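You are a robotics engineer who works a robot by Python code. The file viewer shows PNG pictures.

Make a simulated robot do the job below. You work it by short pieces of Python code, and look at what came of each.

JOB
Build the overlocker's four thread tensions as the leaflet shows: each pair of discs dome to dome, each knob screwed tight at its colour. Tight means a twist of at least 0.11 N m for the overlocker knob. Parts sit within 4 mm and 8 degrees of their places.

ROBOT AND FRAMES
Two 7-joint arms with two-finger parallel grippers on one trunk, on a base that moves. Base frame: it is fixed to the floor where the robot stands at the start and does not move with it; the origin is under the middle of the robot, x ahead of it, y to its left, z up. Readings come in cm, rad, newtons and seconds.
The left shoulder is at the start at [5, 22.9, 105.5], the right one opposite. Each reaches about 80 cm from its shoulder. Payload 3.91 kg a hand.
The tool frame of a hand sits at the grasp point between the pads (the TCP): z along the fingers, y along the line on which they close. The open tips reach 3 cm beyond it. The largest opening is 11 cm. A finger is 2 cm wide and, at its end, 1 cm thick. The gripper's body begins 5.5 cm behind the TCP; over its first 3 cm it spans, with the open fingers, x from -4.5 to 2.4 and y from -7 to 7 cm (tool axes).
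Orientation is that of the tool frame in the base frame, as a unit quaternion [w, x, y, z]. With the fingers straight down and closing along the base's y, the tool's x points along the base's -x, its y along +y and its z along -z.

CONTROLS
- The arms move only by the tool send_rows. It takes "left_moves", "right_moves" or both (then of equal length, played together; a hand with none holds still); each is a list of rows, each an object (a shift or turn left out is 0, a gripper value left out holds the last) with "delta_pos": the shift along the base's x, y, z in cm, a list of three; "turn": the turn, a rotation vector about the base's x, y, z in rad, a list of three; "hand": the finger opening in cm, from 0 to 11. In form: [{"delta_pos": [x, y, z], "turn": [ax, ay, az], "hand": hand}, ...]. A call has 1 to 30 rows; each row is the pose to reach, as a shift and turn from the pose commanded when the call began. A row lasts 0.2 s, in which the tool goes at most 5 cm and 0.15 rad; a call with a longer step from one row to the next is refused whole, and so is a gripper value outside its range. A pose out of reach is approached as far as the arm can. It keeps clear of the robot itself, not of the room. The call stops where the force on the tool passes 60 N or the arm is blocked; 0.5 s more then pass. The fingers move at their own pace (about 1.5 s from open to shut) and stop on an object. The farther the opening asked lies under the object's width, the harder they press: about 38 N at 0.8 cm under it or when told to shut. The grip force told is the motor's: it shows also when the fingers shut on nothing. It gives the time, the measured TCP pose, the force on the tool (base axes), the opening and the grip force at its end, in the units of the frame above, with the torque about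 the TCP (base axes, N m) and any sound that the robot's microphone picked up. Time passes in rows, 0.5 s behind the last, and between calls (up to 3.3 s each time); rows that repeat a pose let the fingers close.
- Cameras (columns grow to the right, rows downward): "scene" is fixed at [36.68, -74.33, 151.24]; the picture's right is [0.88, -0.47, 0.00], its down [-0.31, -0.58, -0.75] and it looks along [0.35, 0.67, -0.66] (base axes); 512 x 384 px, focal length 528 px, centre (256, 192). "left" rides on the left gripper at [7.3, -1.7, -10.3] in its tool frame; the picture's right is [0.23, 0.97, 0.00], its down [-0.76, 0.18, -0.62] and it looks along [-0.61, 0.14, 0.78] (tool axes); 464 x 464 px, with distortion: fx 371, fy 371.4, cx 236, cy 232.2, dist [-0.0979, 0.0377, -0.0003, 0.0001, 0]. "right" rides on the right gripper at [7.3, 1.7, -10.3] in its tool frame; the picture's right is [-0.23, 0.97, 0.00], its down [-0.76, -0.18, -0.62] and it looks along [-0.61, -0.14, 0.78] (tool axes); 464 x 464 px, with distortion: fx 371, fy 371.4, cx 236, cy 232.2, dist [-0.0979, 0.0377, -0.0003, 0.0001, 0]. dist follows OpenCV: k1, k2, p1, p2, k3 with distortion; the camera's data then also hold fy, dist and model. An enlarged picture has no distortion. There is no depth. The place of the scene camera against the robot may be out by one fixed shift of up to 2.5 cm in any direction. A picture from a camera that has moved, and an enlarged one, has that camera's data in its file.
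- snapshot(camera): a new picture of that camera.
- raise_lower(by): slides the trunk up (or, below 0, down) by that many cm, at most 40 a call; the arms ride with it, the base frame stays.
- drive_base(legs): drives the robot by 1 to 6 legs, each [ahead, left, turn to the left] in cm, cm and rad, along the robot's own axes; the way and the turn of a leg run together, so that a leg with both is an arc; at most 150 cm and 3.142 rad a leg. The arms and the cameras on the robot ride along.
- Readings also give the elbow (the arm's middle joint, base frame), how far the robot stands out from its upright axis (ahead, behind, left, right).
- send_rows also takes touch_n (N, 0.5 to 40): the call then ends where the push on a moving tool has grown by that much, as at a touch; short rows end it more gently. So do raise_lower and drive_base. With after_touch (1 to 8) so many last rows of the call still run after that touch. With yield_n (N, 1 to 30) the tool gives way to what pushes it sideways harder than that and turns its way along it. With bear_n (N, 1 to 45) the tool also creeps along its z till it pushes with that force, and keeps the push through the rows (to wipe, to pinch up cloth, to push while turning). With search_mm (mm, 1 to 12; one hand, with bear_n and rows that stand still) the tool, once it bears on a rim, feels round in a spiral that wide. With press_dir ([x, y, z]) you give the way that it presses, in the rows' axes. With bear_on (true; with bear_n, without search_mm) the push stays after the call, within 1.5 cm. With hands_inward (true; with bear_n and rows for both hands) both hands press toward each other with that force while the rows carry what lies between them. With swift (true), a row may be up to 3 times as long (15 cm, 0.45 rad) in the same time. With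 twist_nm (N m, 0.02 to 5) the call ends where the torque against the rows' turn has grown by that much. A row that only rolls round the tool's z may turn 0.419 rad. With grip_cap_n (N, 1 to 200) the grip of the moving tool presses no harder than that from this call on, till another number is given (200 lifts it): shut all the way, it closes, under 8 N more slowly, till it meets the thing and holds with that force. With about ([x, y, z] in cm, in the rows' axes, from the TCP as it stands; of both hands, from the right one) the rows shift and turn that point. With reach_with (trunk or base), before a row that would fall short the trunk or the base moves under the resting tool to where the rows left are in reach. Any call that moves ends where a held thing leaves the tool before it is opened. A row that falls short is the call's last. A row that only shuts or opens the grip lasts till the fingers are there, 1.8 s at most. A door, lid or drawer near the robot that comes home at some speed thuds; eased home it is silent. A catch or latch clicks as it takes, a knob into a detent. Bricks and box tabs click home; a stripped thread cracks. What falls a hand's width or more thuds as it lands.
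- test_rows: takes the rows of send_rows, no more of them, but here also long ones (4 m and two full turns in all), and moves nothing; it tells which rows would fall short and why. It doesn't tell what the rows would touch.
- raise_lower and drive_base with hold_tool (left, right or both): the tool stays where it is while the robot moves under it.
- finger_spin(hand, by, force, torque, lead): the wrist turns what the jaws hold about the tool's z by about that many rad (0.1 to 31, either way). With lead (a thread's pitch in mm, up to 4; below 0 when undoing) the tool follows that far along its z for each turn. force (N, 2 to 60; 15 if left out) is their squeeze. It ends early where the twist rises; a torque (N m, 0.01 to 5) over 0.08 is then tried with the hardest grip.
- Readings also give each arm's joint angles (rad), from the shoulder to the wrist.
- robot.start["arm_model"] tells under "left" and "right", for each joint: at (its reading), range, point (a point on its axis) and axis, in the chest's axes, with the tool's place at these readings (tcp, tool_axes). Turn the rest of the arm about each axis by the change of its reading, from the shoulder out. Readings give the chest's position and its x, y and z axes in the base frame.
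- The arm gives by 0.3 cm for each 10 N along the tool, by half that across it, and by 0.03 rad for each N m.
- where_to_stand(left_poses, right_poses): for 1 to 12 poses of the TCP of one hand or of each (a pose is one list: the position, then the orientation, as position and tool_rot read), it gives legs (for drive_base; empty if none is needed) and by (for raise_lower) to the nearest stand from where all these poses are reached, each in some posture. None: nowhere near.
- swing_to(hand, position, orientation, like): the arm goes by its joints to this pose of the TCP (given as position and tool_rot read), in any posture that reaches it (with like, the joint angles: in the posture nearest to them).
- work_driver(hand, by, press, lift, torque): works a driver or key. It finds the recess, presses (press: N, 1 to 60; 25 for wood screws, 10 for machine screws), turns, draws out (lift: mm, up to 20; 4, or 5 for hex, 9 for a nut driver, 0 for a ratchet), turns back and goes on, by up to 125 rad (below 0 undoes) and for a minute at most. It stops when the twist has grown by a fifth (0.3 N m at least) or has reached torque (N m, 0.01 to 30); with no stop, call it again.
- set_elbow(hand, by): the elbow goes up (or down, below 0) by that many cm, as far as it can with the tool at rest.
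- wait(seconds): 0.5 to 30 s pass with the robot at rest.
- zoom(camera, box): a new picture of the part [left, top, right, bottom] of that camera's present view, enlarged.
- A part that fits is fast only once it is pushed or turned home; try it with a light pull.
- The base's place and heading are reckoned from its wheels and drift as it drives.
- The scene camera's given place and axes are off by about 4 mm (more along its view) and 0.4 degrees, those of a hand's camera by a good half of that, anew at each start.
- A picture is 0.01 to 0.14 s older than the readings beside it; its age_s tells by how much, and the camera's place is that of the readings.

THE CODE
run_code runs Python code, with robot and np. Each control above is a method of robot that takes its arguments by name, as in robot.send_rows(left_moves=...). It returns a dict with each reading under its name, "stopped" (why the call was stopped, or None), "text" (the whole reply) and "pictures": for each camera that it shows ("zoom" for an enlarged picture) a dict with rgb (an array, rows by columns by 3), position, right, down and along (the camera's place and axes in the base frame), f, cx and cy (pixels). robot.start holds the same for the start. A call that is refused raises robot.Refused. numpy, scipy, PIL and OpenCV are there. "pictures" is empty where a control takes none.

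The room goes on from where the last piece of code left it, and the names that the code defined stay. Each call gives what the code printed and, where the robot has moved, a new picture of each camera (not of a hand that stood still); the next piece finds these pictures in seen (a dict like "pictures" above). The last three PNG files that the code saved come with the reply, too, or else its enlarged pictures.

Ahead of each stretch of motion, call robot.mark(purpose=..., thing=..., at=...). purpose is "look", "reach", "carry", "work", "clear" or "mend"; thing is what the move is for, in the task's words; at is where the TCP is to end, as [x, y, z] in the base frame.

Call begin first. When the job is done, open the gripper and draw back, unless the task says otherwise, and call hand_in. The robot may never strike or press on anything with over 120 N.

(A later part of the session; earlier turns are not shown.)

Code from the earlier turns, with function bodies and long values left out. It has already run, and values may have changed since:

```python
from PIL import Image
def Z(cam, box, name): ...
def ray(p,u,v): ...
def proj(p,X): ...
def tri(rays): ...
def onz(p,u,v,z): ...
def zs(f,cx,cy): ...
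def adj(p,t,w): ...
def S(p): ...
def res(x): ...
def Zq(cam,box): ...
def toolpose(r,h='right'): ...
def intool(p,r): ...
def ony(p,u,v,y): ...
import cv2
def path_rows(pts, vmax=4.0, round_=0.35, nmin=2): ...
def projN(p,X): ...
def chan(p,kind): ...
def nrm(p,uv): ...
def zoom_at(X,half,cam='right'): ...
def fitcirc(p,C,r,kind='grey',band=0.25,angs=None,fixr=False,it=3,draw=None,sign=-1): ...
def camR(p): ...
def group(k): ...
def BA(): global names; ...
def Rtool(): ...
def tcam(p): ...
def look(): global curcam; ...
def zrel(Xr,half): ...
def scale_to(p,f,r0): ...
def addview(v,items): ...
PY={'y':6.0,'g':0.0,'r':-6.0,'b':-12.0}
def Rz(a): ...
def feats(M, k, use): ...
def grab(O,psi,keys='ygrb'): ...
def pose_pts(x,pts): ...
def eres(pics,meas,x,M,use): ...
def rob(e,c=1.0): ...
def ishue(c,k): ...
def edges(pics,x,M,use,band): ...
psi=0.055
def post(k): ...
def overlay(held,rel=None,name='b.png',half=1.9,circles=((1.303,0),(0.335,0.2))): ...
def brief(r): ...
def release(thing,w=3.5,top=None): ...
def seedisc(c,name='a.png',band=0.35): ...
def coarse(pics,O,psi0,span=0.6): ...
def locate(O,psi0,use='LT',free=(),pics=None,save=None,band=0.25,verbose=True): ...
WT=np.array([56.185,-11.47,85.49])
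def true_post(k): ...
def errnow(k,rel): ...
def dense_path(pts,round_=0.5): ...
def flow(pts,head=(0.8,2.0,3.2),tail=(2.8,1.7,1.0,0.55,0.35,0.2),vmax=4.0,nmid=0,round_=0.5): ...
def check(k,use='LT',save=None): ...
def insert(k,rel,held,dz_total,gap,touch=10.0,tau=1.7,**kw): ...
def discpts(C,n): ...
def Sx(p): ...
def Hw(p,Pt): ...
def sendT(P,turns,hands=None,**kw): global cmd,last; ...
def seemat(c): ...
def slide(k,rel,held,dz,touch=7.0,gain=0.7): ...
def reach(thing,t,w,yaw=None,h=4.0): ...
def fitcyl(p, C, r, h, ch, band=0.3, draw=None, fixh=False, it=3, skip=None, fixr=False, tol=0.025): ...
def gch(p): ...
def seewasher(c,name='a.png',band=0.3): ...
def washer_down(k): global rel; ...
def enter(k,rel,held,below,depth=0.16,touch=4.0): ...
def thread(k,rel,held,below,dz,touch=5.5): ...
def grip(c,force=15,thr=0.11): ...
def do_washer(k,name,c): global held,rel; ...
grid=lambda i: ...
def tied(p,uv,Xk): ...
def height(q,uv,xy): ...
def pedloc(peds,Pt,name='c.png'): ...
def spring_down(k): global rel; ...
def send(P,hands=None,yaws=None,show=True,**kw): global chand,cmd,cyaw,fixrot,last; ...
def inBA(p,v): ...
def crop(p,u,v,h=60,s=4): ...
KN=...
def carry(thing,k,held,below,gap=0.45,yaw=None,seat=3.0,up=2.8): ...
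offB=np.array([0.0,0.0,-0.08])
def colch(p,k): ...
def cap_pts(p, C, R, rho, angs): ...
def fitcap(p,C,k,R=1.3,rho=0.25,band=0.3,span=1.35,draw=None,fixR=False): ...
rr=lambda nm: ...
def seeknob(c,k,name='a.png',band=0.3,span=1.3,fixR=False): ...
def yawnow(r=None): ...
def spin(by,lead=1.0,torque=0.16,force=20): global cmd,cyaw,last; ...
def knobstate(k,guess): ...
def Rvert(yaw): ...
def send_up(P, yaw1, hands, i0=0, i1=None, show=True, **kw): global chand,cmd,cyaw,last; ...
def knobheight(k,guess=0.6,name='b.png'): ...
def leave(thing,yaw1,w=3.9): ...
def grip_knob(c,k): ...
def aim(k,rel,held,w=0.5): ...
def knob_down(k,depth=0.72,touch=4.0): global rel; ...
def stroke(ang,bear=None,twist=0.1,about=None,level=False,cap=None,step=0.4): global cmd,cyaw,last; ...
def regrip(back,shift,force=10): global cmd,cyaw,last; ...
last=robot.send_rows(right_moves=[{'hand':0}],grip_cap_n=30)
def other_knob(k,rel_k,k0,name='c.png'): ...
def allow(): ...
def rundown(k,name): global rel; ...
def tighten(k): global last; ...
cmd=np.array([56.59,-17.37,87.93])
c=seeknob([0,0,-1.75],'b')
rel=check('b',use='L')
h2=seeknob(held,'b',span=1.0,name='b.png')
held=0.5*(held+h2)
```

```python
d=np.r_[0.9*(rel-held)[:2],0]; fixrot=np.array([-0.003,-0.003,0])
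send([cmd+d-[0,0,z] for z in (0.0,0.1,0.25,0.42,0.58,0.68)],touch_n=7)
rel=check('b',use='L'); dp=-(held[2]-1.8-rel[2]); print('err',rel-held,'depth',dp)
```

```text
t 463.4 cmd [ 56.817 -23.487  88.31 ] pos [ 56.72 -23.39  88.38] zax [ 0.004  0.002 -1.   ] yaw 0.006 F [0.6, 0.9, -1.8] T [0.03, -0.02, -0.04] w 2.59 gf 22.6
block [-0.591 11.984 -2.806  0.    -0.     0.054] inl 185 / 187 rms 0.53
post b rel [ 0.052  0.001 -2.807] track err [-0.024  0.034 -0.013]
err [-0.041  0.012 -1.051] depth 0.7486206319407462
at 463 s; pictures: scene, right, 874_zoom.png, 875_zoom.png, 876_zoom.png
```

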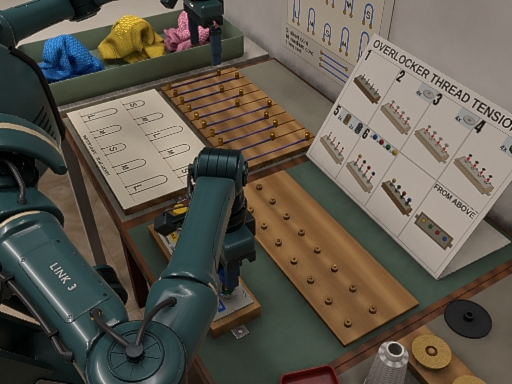

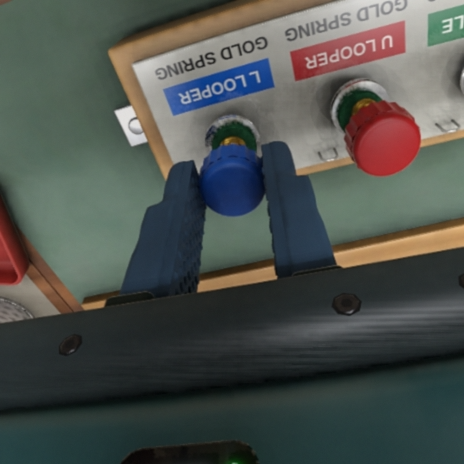

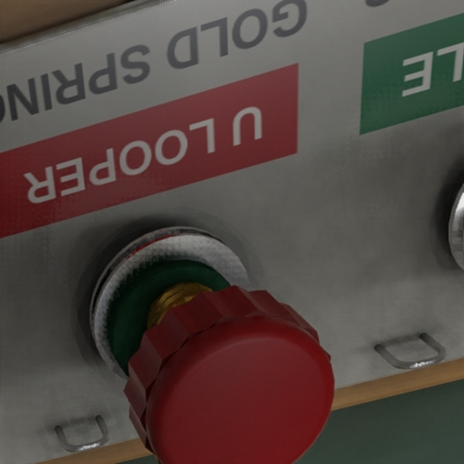

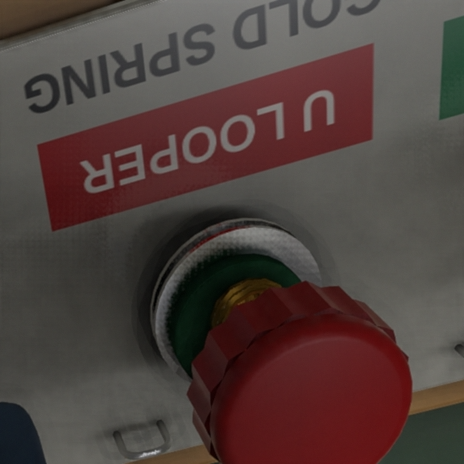

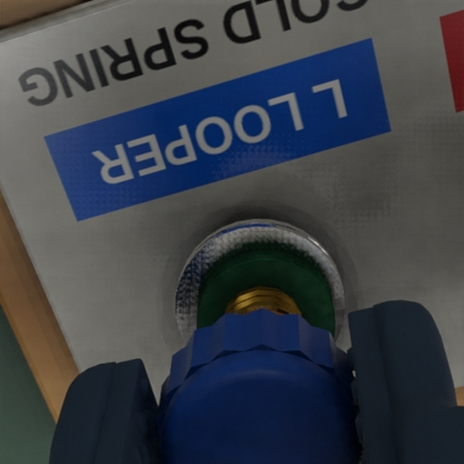

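```python
rel[:2]=0.5*(rel[:2]+held[:2])
kh=rundown('b','blue')
```

```text
None
t 466.6 cmd [ 56.81 -23.4   88.26] pos [ 56.81 -23.4   88.26] zax [-0.002  0.004 -1.   ] yaw 1.687 F [-2.1, 3.1, 4.7] T [0.01, 0.06, 0.03] w 2.59 gf 22.6
["right joints allow a turn about the tool's z of: [0.524, -5.411]"]
block [-0.644 12.035 -2.73  -0.     0.     0.053] inl 59 / 59 rms 0.21
post b rel [-0.002  0.053 -2.729] track err [ 0.037 -0.104 -0.041]
knob b top over tip 1.071 side [-0.012  0.001] 70
rad left 22.026987671550227
block [-0.646 12.037 -2.736 -0.     0.     0.054] inl 59 / 59 rms 0.19
post b rel [-0.003  0.054 -2.736] track err [ 0.038 -0.106 -0.034]
None
t 471.8 cmd [ 56.65 -23.5   88.08] pos [ 56.65 -23.5   88.08] zax [ 0.004  0.001 -1.   ] yaw 0.620 F [-0.1, 0.1, 0.7] T [-0.02, -0.03, -0.01] w 2.61 gf 8.7
["right joints allow a turn about the tool's z of: [5.76, -0.175]"]
None
t 475.1 cmd [ 56.88 -23.42  87.94] pos [ 56.88 -23.42  87.94] zax [-0.001  0.002 -1.   ] yaw 1.397 F [-2.9, 1.1, 0.4] T [0.01, 0.06, 0.03] w 2.61 gf 8.7
["right joints allow a turn about the tool's z of: [0.349, -5.585]"]
block [-0.621 12.063 -2.495 -0.    -0.     0.053] inl 111 / 111 rms 0.33
post b rel [ 0.018  0.08  -2.492] track err [-0.053 -0.112  0.042]
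knob b top over tip 0.996 side [-0.015  0.006] 70
rad left 17.32194832566774
block [-0.62  12.063 -2.494 -0.    -0.     0.053] inl 111 / 111 rms 0.33
post b rel [ 0.018  0.08  -2.491] track err [-0.053 -0.111  0.041]
None
t 479.8 cmd [ 56.92 -23.37  88.2 ] pos [ 56.92 -23.37  88.2 ] zax [ 0.001  0.004 -1.   ] yaw 0.505 F [-1.6, 2.1, 0.3] T [-0.03, 0.02, -0.04] w 2.65 gf 9.4
["right joints allow a turn about the tool's z of: [5.585, -0.175]"]
None
t 483.1 cmd [ 56.81 -23.3   88.  ] pos [ 56.81 -23.3   88.  ] zax [-0.005  0.006 -1.   ] yaw 1.399 F [-1.5, 2.5, 0.0] T [0.07, -0.01, 0.01] w 2.64 gf 9.1
["right joints allow a turn about the tool's z of: [0.175, -5.585]"]
block [-0.672 11.917 -2.581 -0.    -0.     0.054] inl 110 / 110 rms 0.30
post b rel [-0.023 -0.065 -2.579] track err [ 0.058 -0.086  0.069]
knob b top over tip 0.897 side [-0.007  0.003] 70
rad left 11.143144202151644
block [-0.672 11.917 -2.581 -0.    -0.     0.054] inl 110 / 110 rms 0.31
post b rel [-0.023 -0.065 -2.579] track err [ 0.058 -0.086  0.069]
None
t 488.0 cmd [ 56.69 -23.44  88.19] pos [ 56.69 -23.44  88.19] zax [ 0.001  0.002 -1.   ] yaw 0.501 F [-2.5, 1.7, 0.3] T [0.02, 0.02, -0.03] w 2.64 gf 9.4
["right joints allow a turn about the tool's z of: [5.585, -0.175]"]
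None
t 491.3 cmd [ 56.83 -23.48  87.94] pos [ 56.83 -23.48  87.94] zax [ 0.002  0.001 -1.   ] yaw 1.397 F [-1.0, 0.5, 0.0] T [0.0, 0.13, 0.03] w 2.64 gf 10.6
["right joints allow a turn about the tool's z of: [0.175, -5.585]"]
block [-0.596 12.091 -2.54  -0.    -0.     0.052] inl 107 / 107 rms 0.30
post b rel [ 0.031  0.107 -2.539] track err [-0.017 -0.079  0.089]
knob b top over tip 0.804 side [-0.013  0.006] 70
at 491 s; pictures: scene, right, b.png
```

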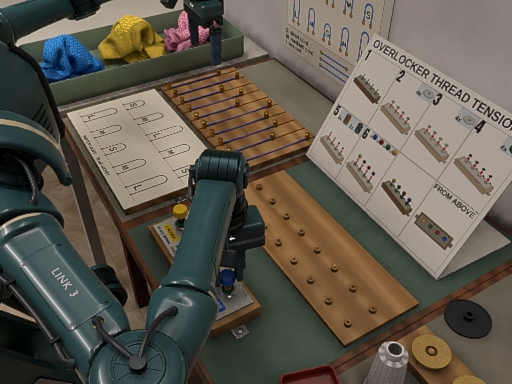

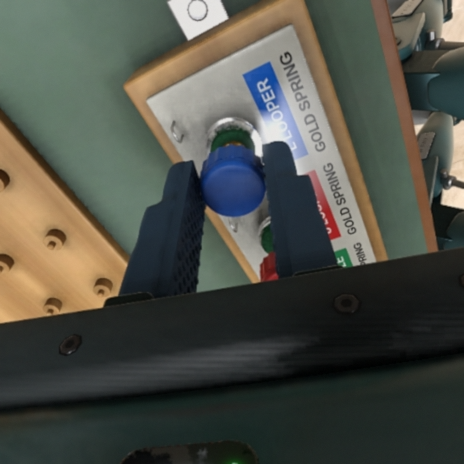

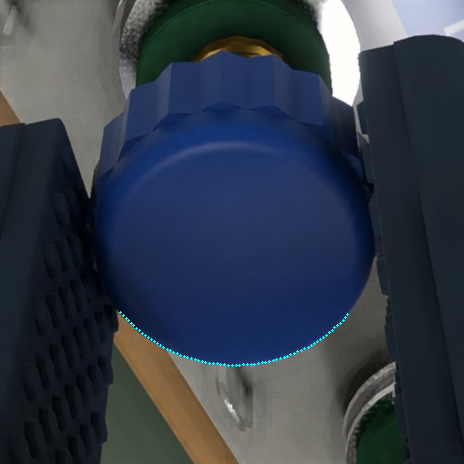

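```python
kh=tighten('b')
other_knob('r',check('b',use='L'),'b')
print(last['text'])
```

```text
the twist at the wrist rose to the torque asked for
t 523.7 cmd [ 56.84 -23.31  87.95] pos [ 56.84 -23.31  87.95] zax [ 0.006  0.007 -1.   ] yaw -2.416 F [0.6, 0.0, 0.4] T [-0.02, 0.0, -0.02] w 4.07 gf 0.0
  > fingers rolled: 4.363
  > strokes: 4
  > stopped: the twist at the wrist rose to the torque asked for
[]
block [-0.663 11.984 -2.435  0.    -0.     0.055] inl 84 / 85 rms 0.41
post b rel [-0.007  0.002 -2.436] track err [ 0.011 -0.143 -0.024]
knob b top over tip 0.750 side [ 0.002 -0.003] 70
block [-0.662 11.984 -2.432  0.    -0.     0.055] inl 85 / 85 rms 0.45
post b rel [-0.006  0.002 -2.433] track err [ 0.01  -0.143 -0.027]
r knob [-0.003 -0.008  0.718] 67
t: 523.7
left_position: [77.49, 31.04, 98.81]
left_tool_rot: [0.0, -0.004, 1.0, 0.0]
left_contact_force: [0.2, 1.0, -0.1]
left_mean force: [0.08, 0.13, 0.02]
left_wrist_torque: [-0.02, 0.01, 0.01]
left_gripper_width: 11.01
left_finger_force: 0.1
left_joint angles: [1.456, 0.679, -1.112, 1.421, 1.415, -1.936, 0.693]
left_elbow: [54.45, 47.24, 107.4]
right_position: [56.84, -23.31, 87.95]
right_tool_rot: [-0.002, 0.935, 0.355, 0.004]
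right_contact_force: [0.6, 0.0, 0.4]
right_mean force: [-0.01, -0.06, -0.12]
right_wrist_torque: [-0.02, 0.0, -0.02]
right_gripper_width: 4.07
right_finger_force: 0.0
right_joint angles: [0.771, 1.311, -0.799, 2.323, -1.712, 1.681, 0.208]
right_elbow: [37.53, -46.24, 103.71]
trunk travel left (down, up): [-31.4, 18.9]
robot x, y, heading: [24.46, 6.09, 0.007]
stands out: [57.9, 29.5, 48.2, 59.3]
chest position: [24.52, 6.05, 109.34]
chest axes: [[1.0, 0.0063, 0.0], [-0.0063, 1.0, 0.0], [0.0, 0.0, 1.0]]
fingers rolled: 4.363
strokes: 4
stopped: the twist at the wrist rose to the torque asked for
at 524 s; pictures: scene, right, b.png, c.png
```

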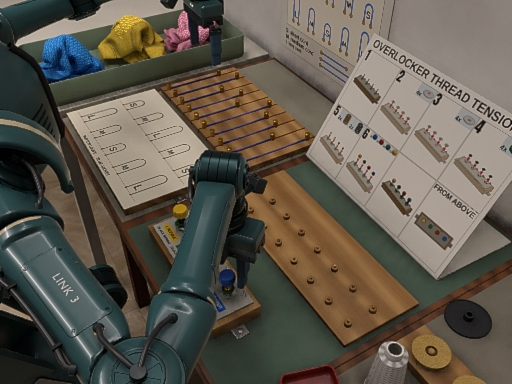

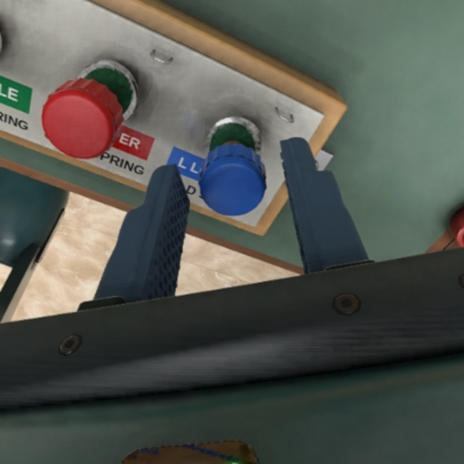

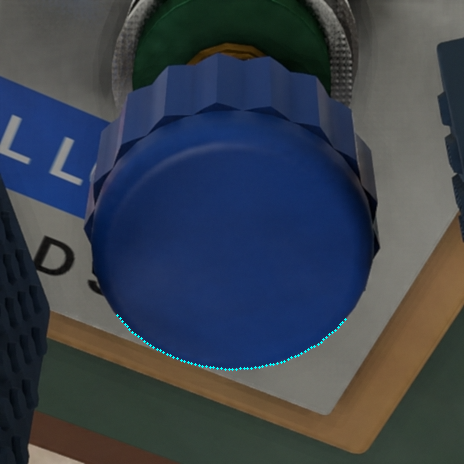

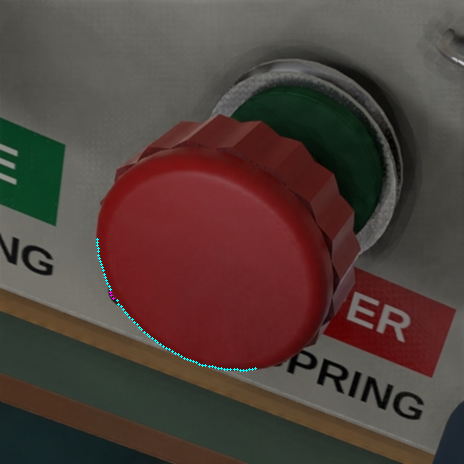

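```python
t=np.array([63.0,-9.0,99.0])
robot.mark(purpose='clear',thing='the finished thread tensions',at=[float(a) for a in t])
P=flow([cmd,cmd+[0,0,9],t],head=(0.7,1.8,3.0),tail=(2.6,1.4,0.5))
print(robot.test_rows(right_moves=[{'delta_pos':[float(a) for a in t-cmd]}])['text'])
hs=[4.1,4.1,5,7,9]+[10]*(len(P)-5)
r=send(P,hands=hs); look()
Pt=np.array(last['right_position']); ims=[]
for k in 'ygrb':
    ims.append(zrel(true_post(k)-[0,0,1.6]-Pt,3.0)['rgb'])
Image.fromarray(np.vstack([np.hstack(ims[:2]),np.hstack(ims[2:])])).save('a.png')
zz=Z('scene',[150,195,270,325],'b.png')
```

```text
every row is in reach
t 526.1 cmd [63. -9. 99.] pos [63.11 -9.05 98.95] zax [ 0.002  0.005 -1.   ] yaw -2.416 F [0.2, 0.0, 0.4] T [-0.01, -0.02, -0.01] w 9.95 gf 0.0
b.png (384, 512, 3) {'position': array([ 36.68, -74.33, 151.24]), 'right': array([ 0.884, -0.467,  0.   ]), 'down': array([-0.307, -0.581, -0.754]), 'along': array([ 0.352,  0.667, -0.657]), 'f': 1558.2, 'cx': 391.9, 'cy': -8.9, 'age_s': 0.117, 'rgb': None}
at 526 s; pictures: scene, right, a.png, b.png
```

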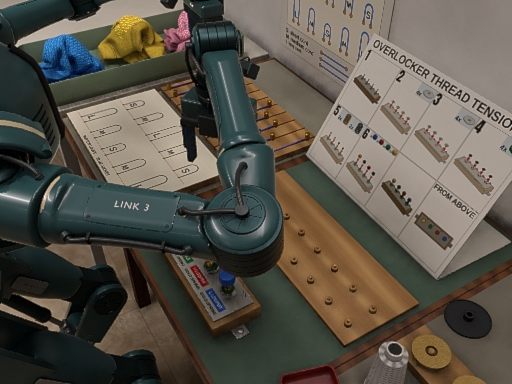

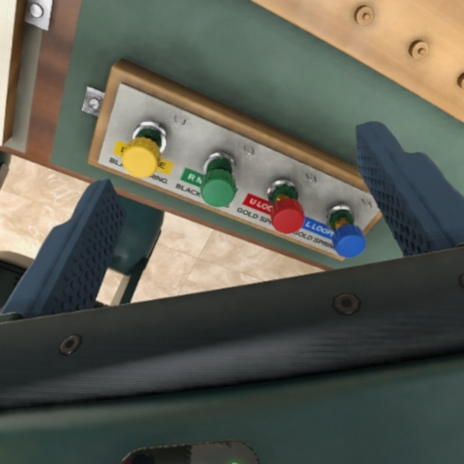

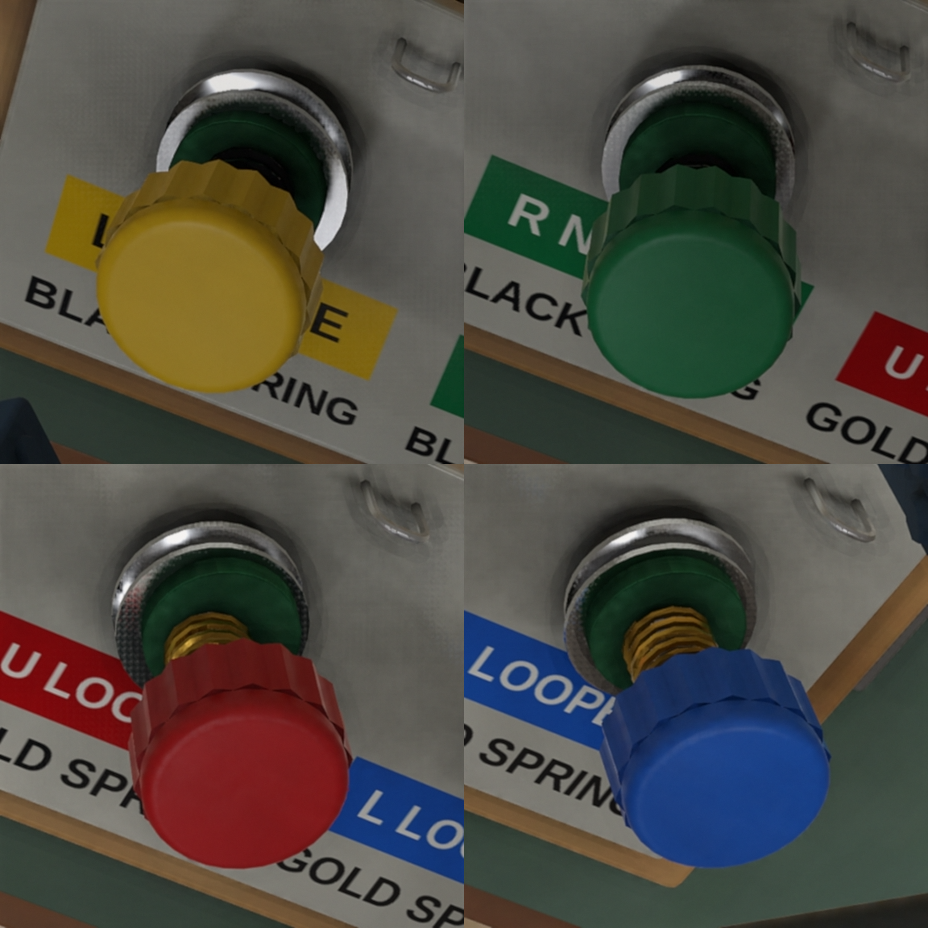

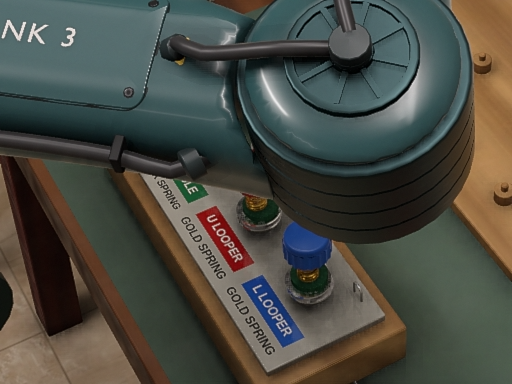

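```python
x,_,_=locate(WT-Pt,psi,use='L'); ims=[]; an=np.linspace(0,2*np.pi,90)
for k in 'ygrb':
    rk=pose_pts(x,np.array([[0,PY[k],0]]))[0]; p=zrel(rk-[0,0,2.7],1.9); im=p['rgb'].copy()
    for r_,z,col in ((1.303,-3.64,(255,0,255)),(1.303,-3.0,(0,255,255)),(1.045,-2.6,(255,255,0))):
        for q in projN(p,rk+np.c_[r_*np.cos(an),r_*np.sin(an),np.full(90,z)]): cv2.circle(im,(int(q[0]),int(q[1])),1,col,-1)
    ims.append(im); other_knob(k,rk,k,name='c.png')
Image.fromarray(np.vstack([np.hstack(ims[:2]),np.hstack(ims[2:])])).save('a.png')
s0=robot.start['pictures']['scene']['rgb']; s1=robot.snapshot(camera='scene')['pictures']['scene']['rgb']
Image.fromarray(np.hstack([s0,s1])).save('b.png')
```

```text
block [ -6.846  -2.332 -13.56    0.     -0.      0.055] inl 152 / 157 rms 0.34
y knob [0.    0.002 0.73 ] 66
g knob [-0.     0.     0.738] 69
r knob [ 0.002 -0.002  0.739] 70
b knob [ 0.003 -0.002  0.751] 70
at 526 s; pictures: c.png, a.png, b.png
```

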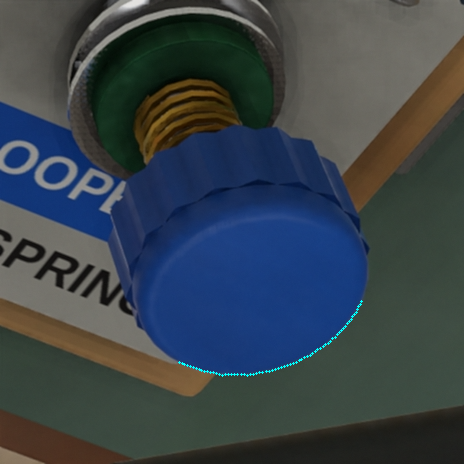

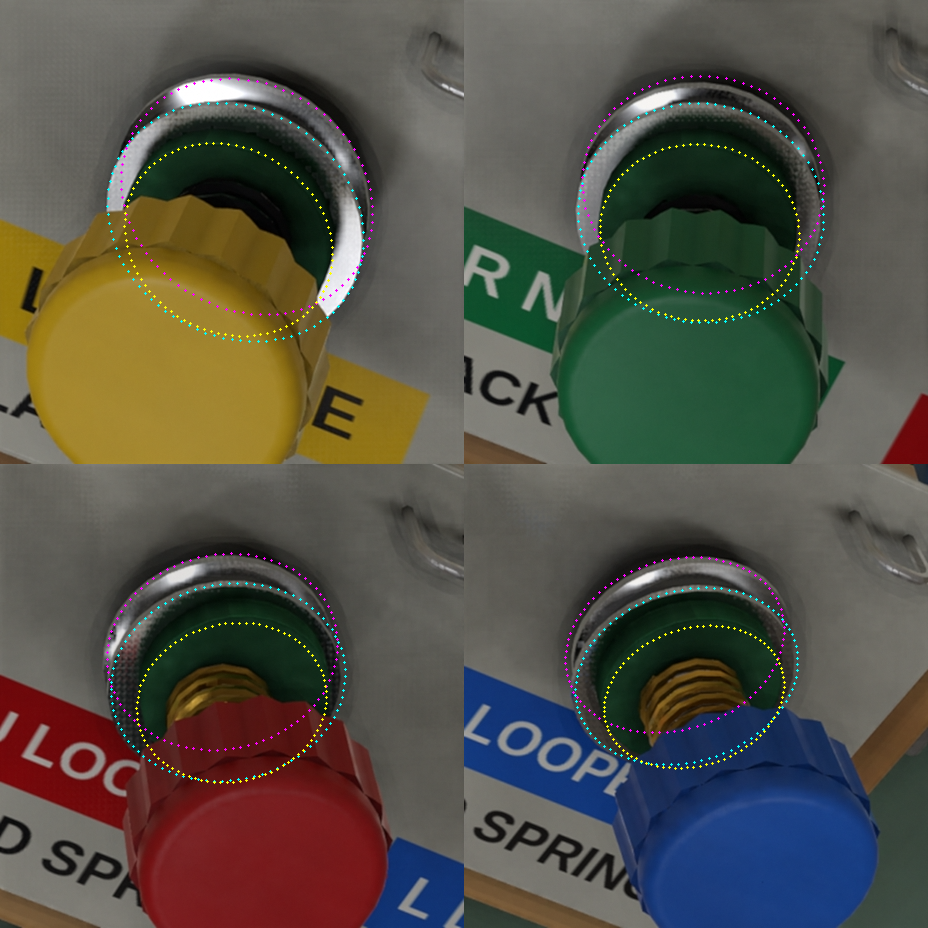

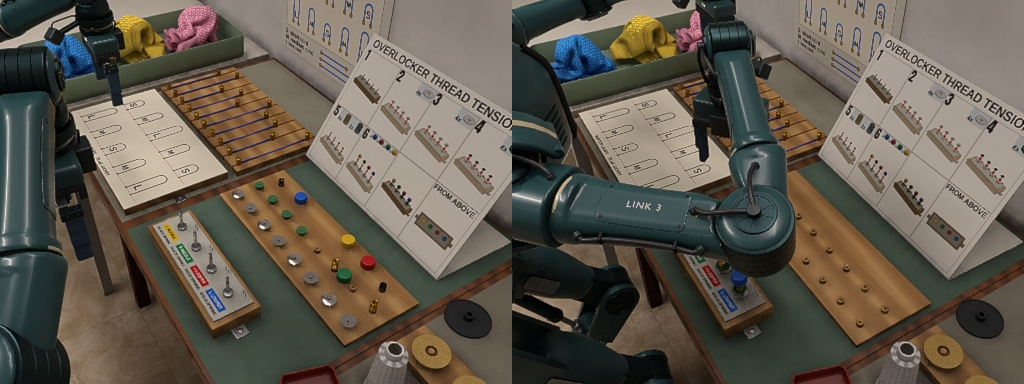

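Request:
hand_in()

```text
Handed in.
```

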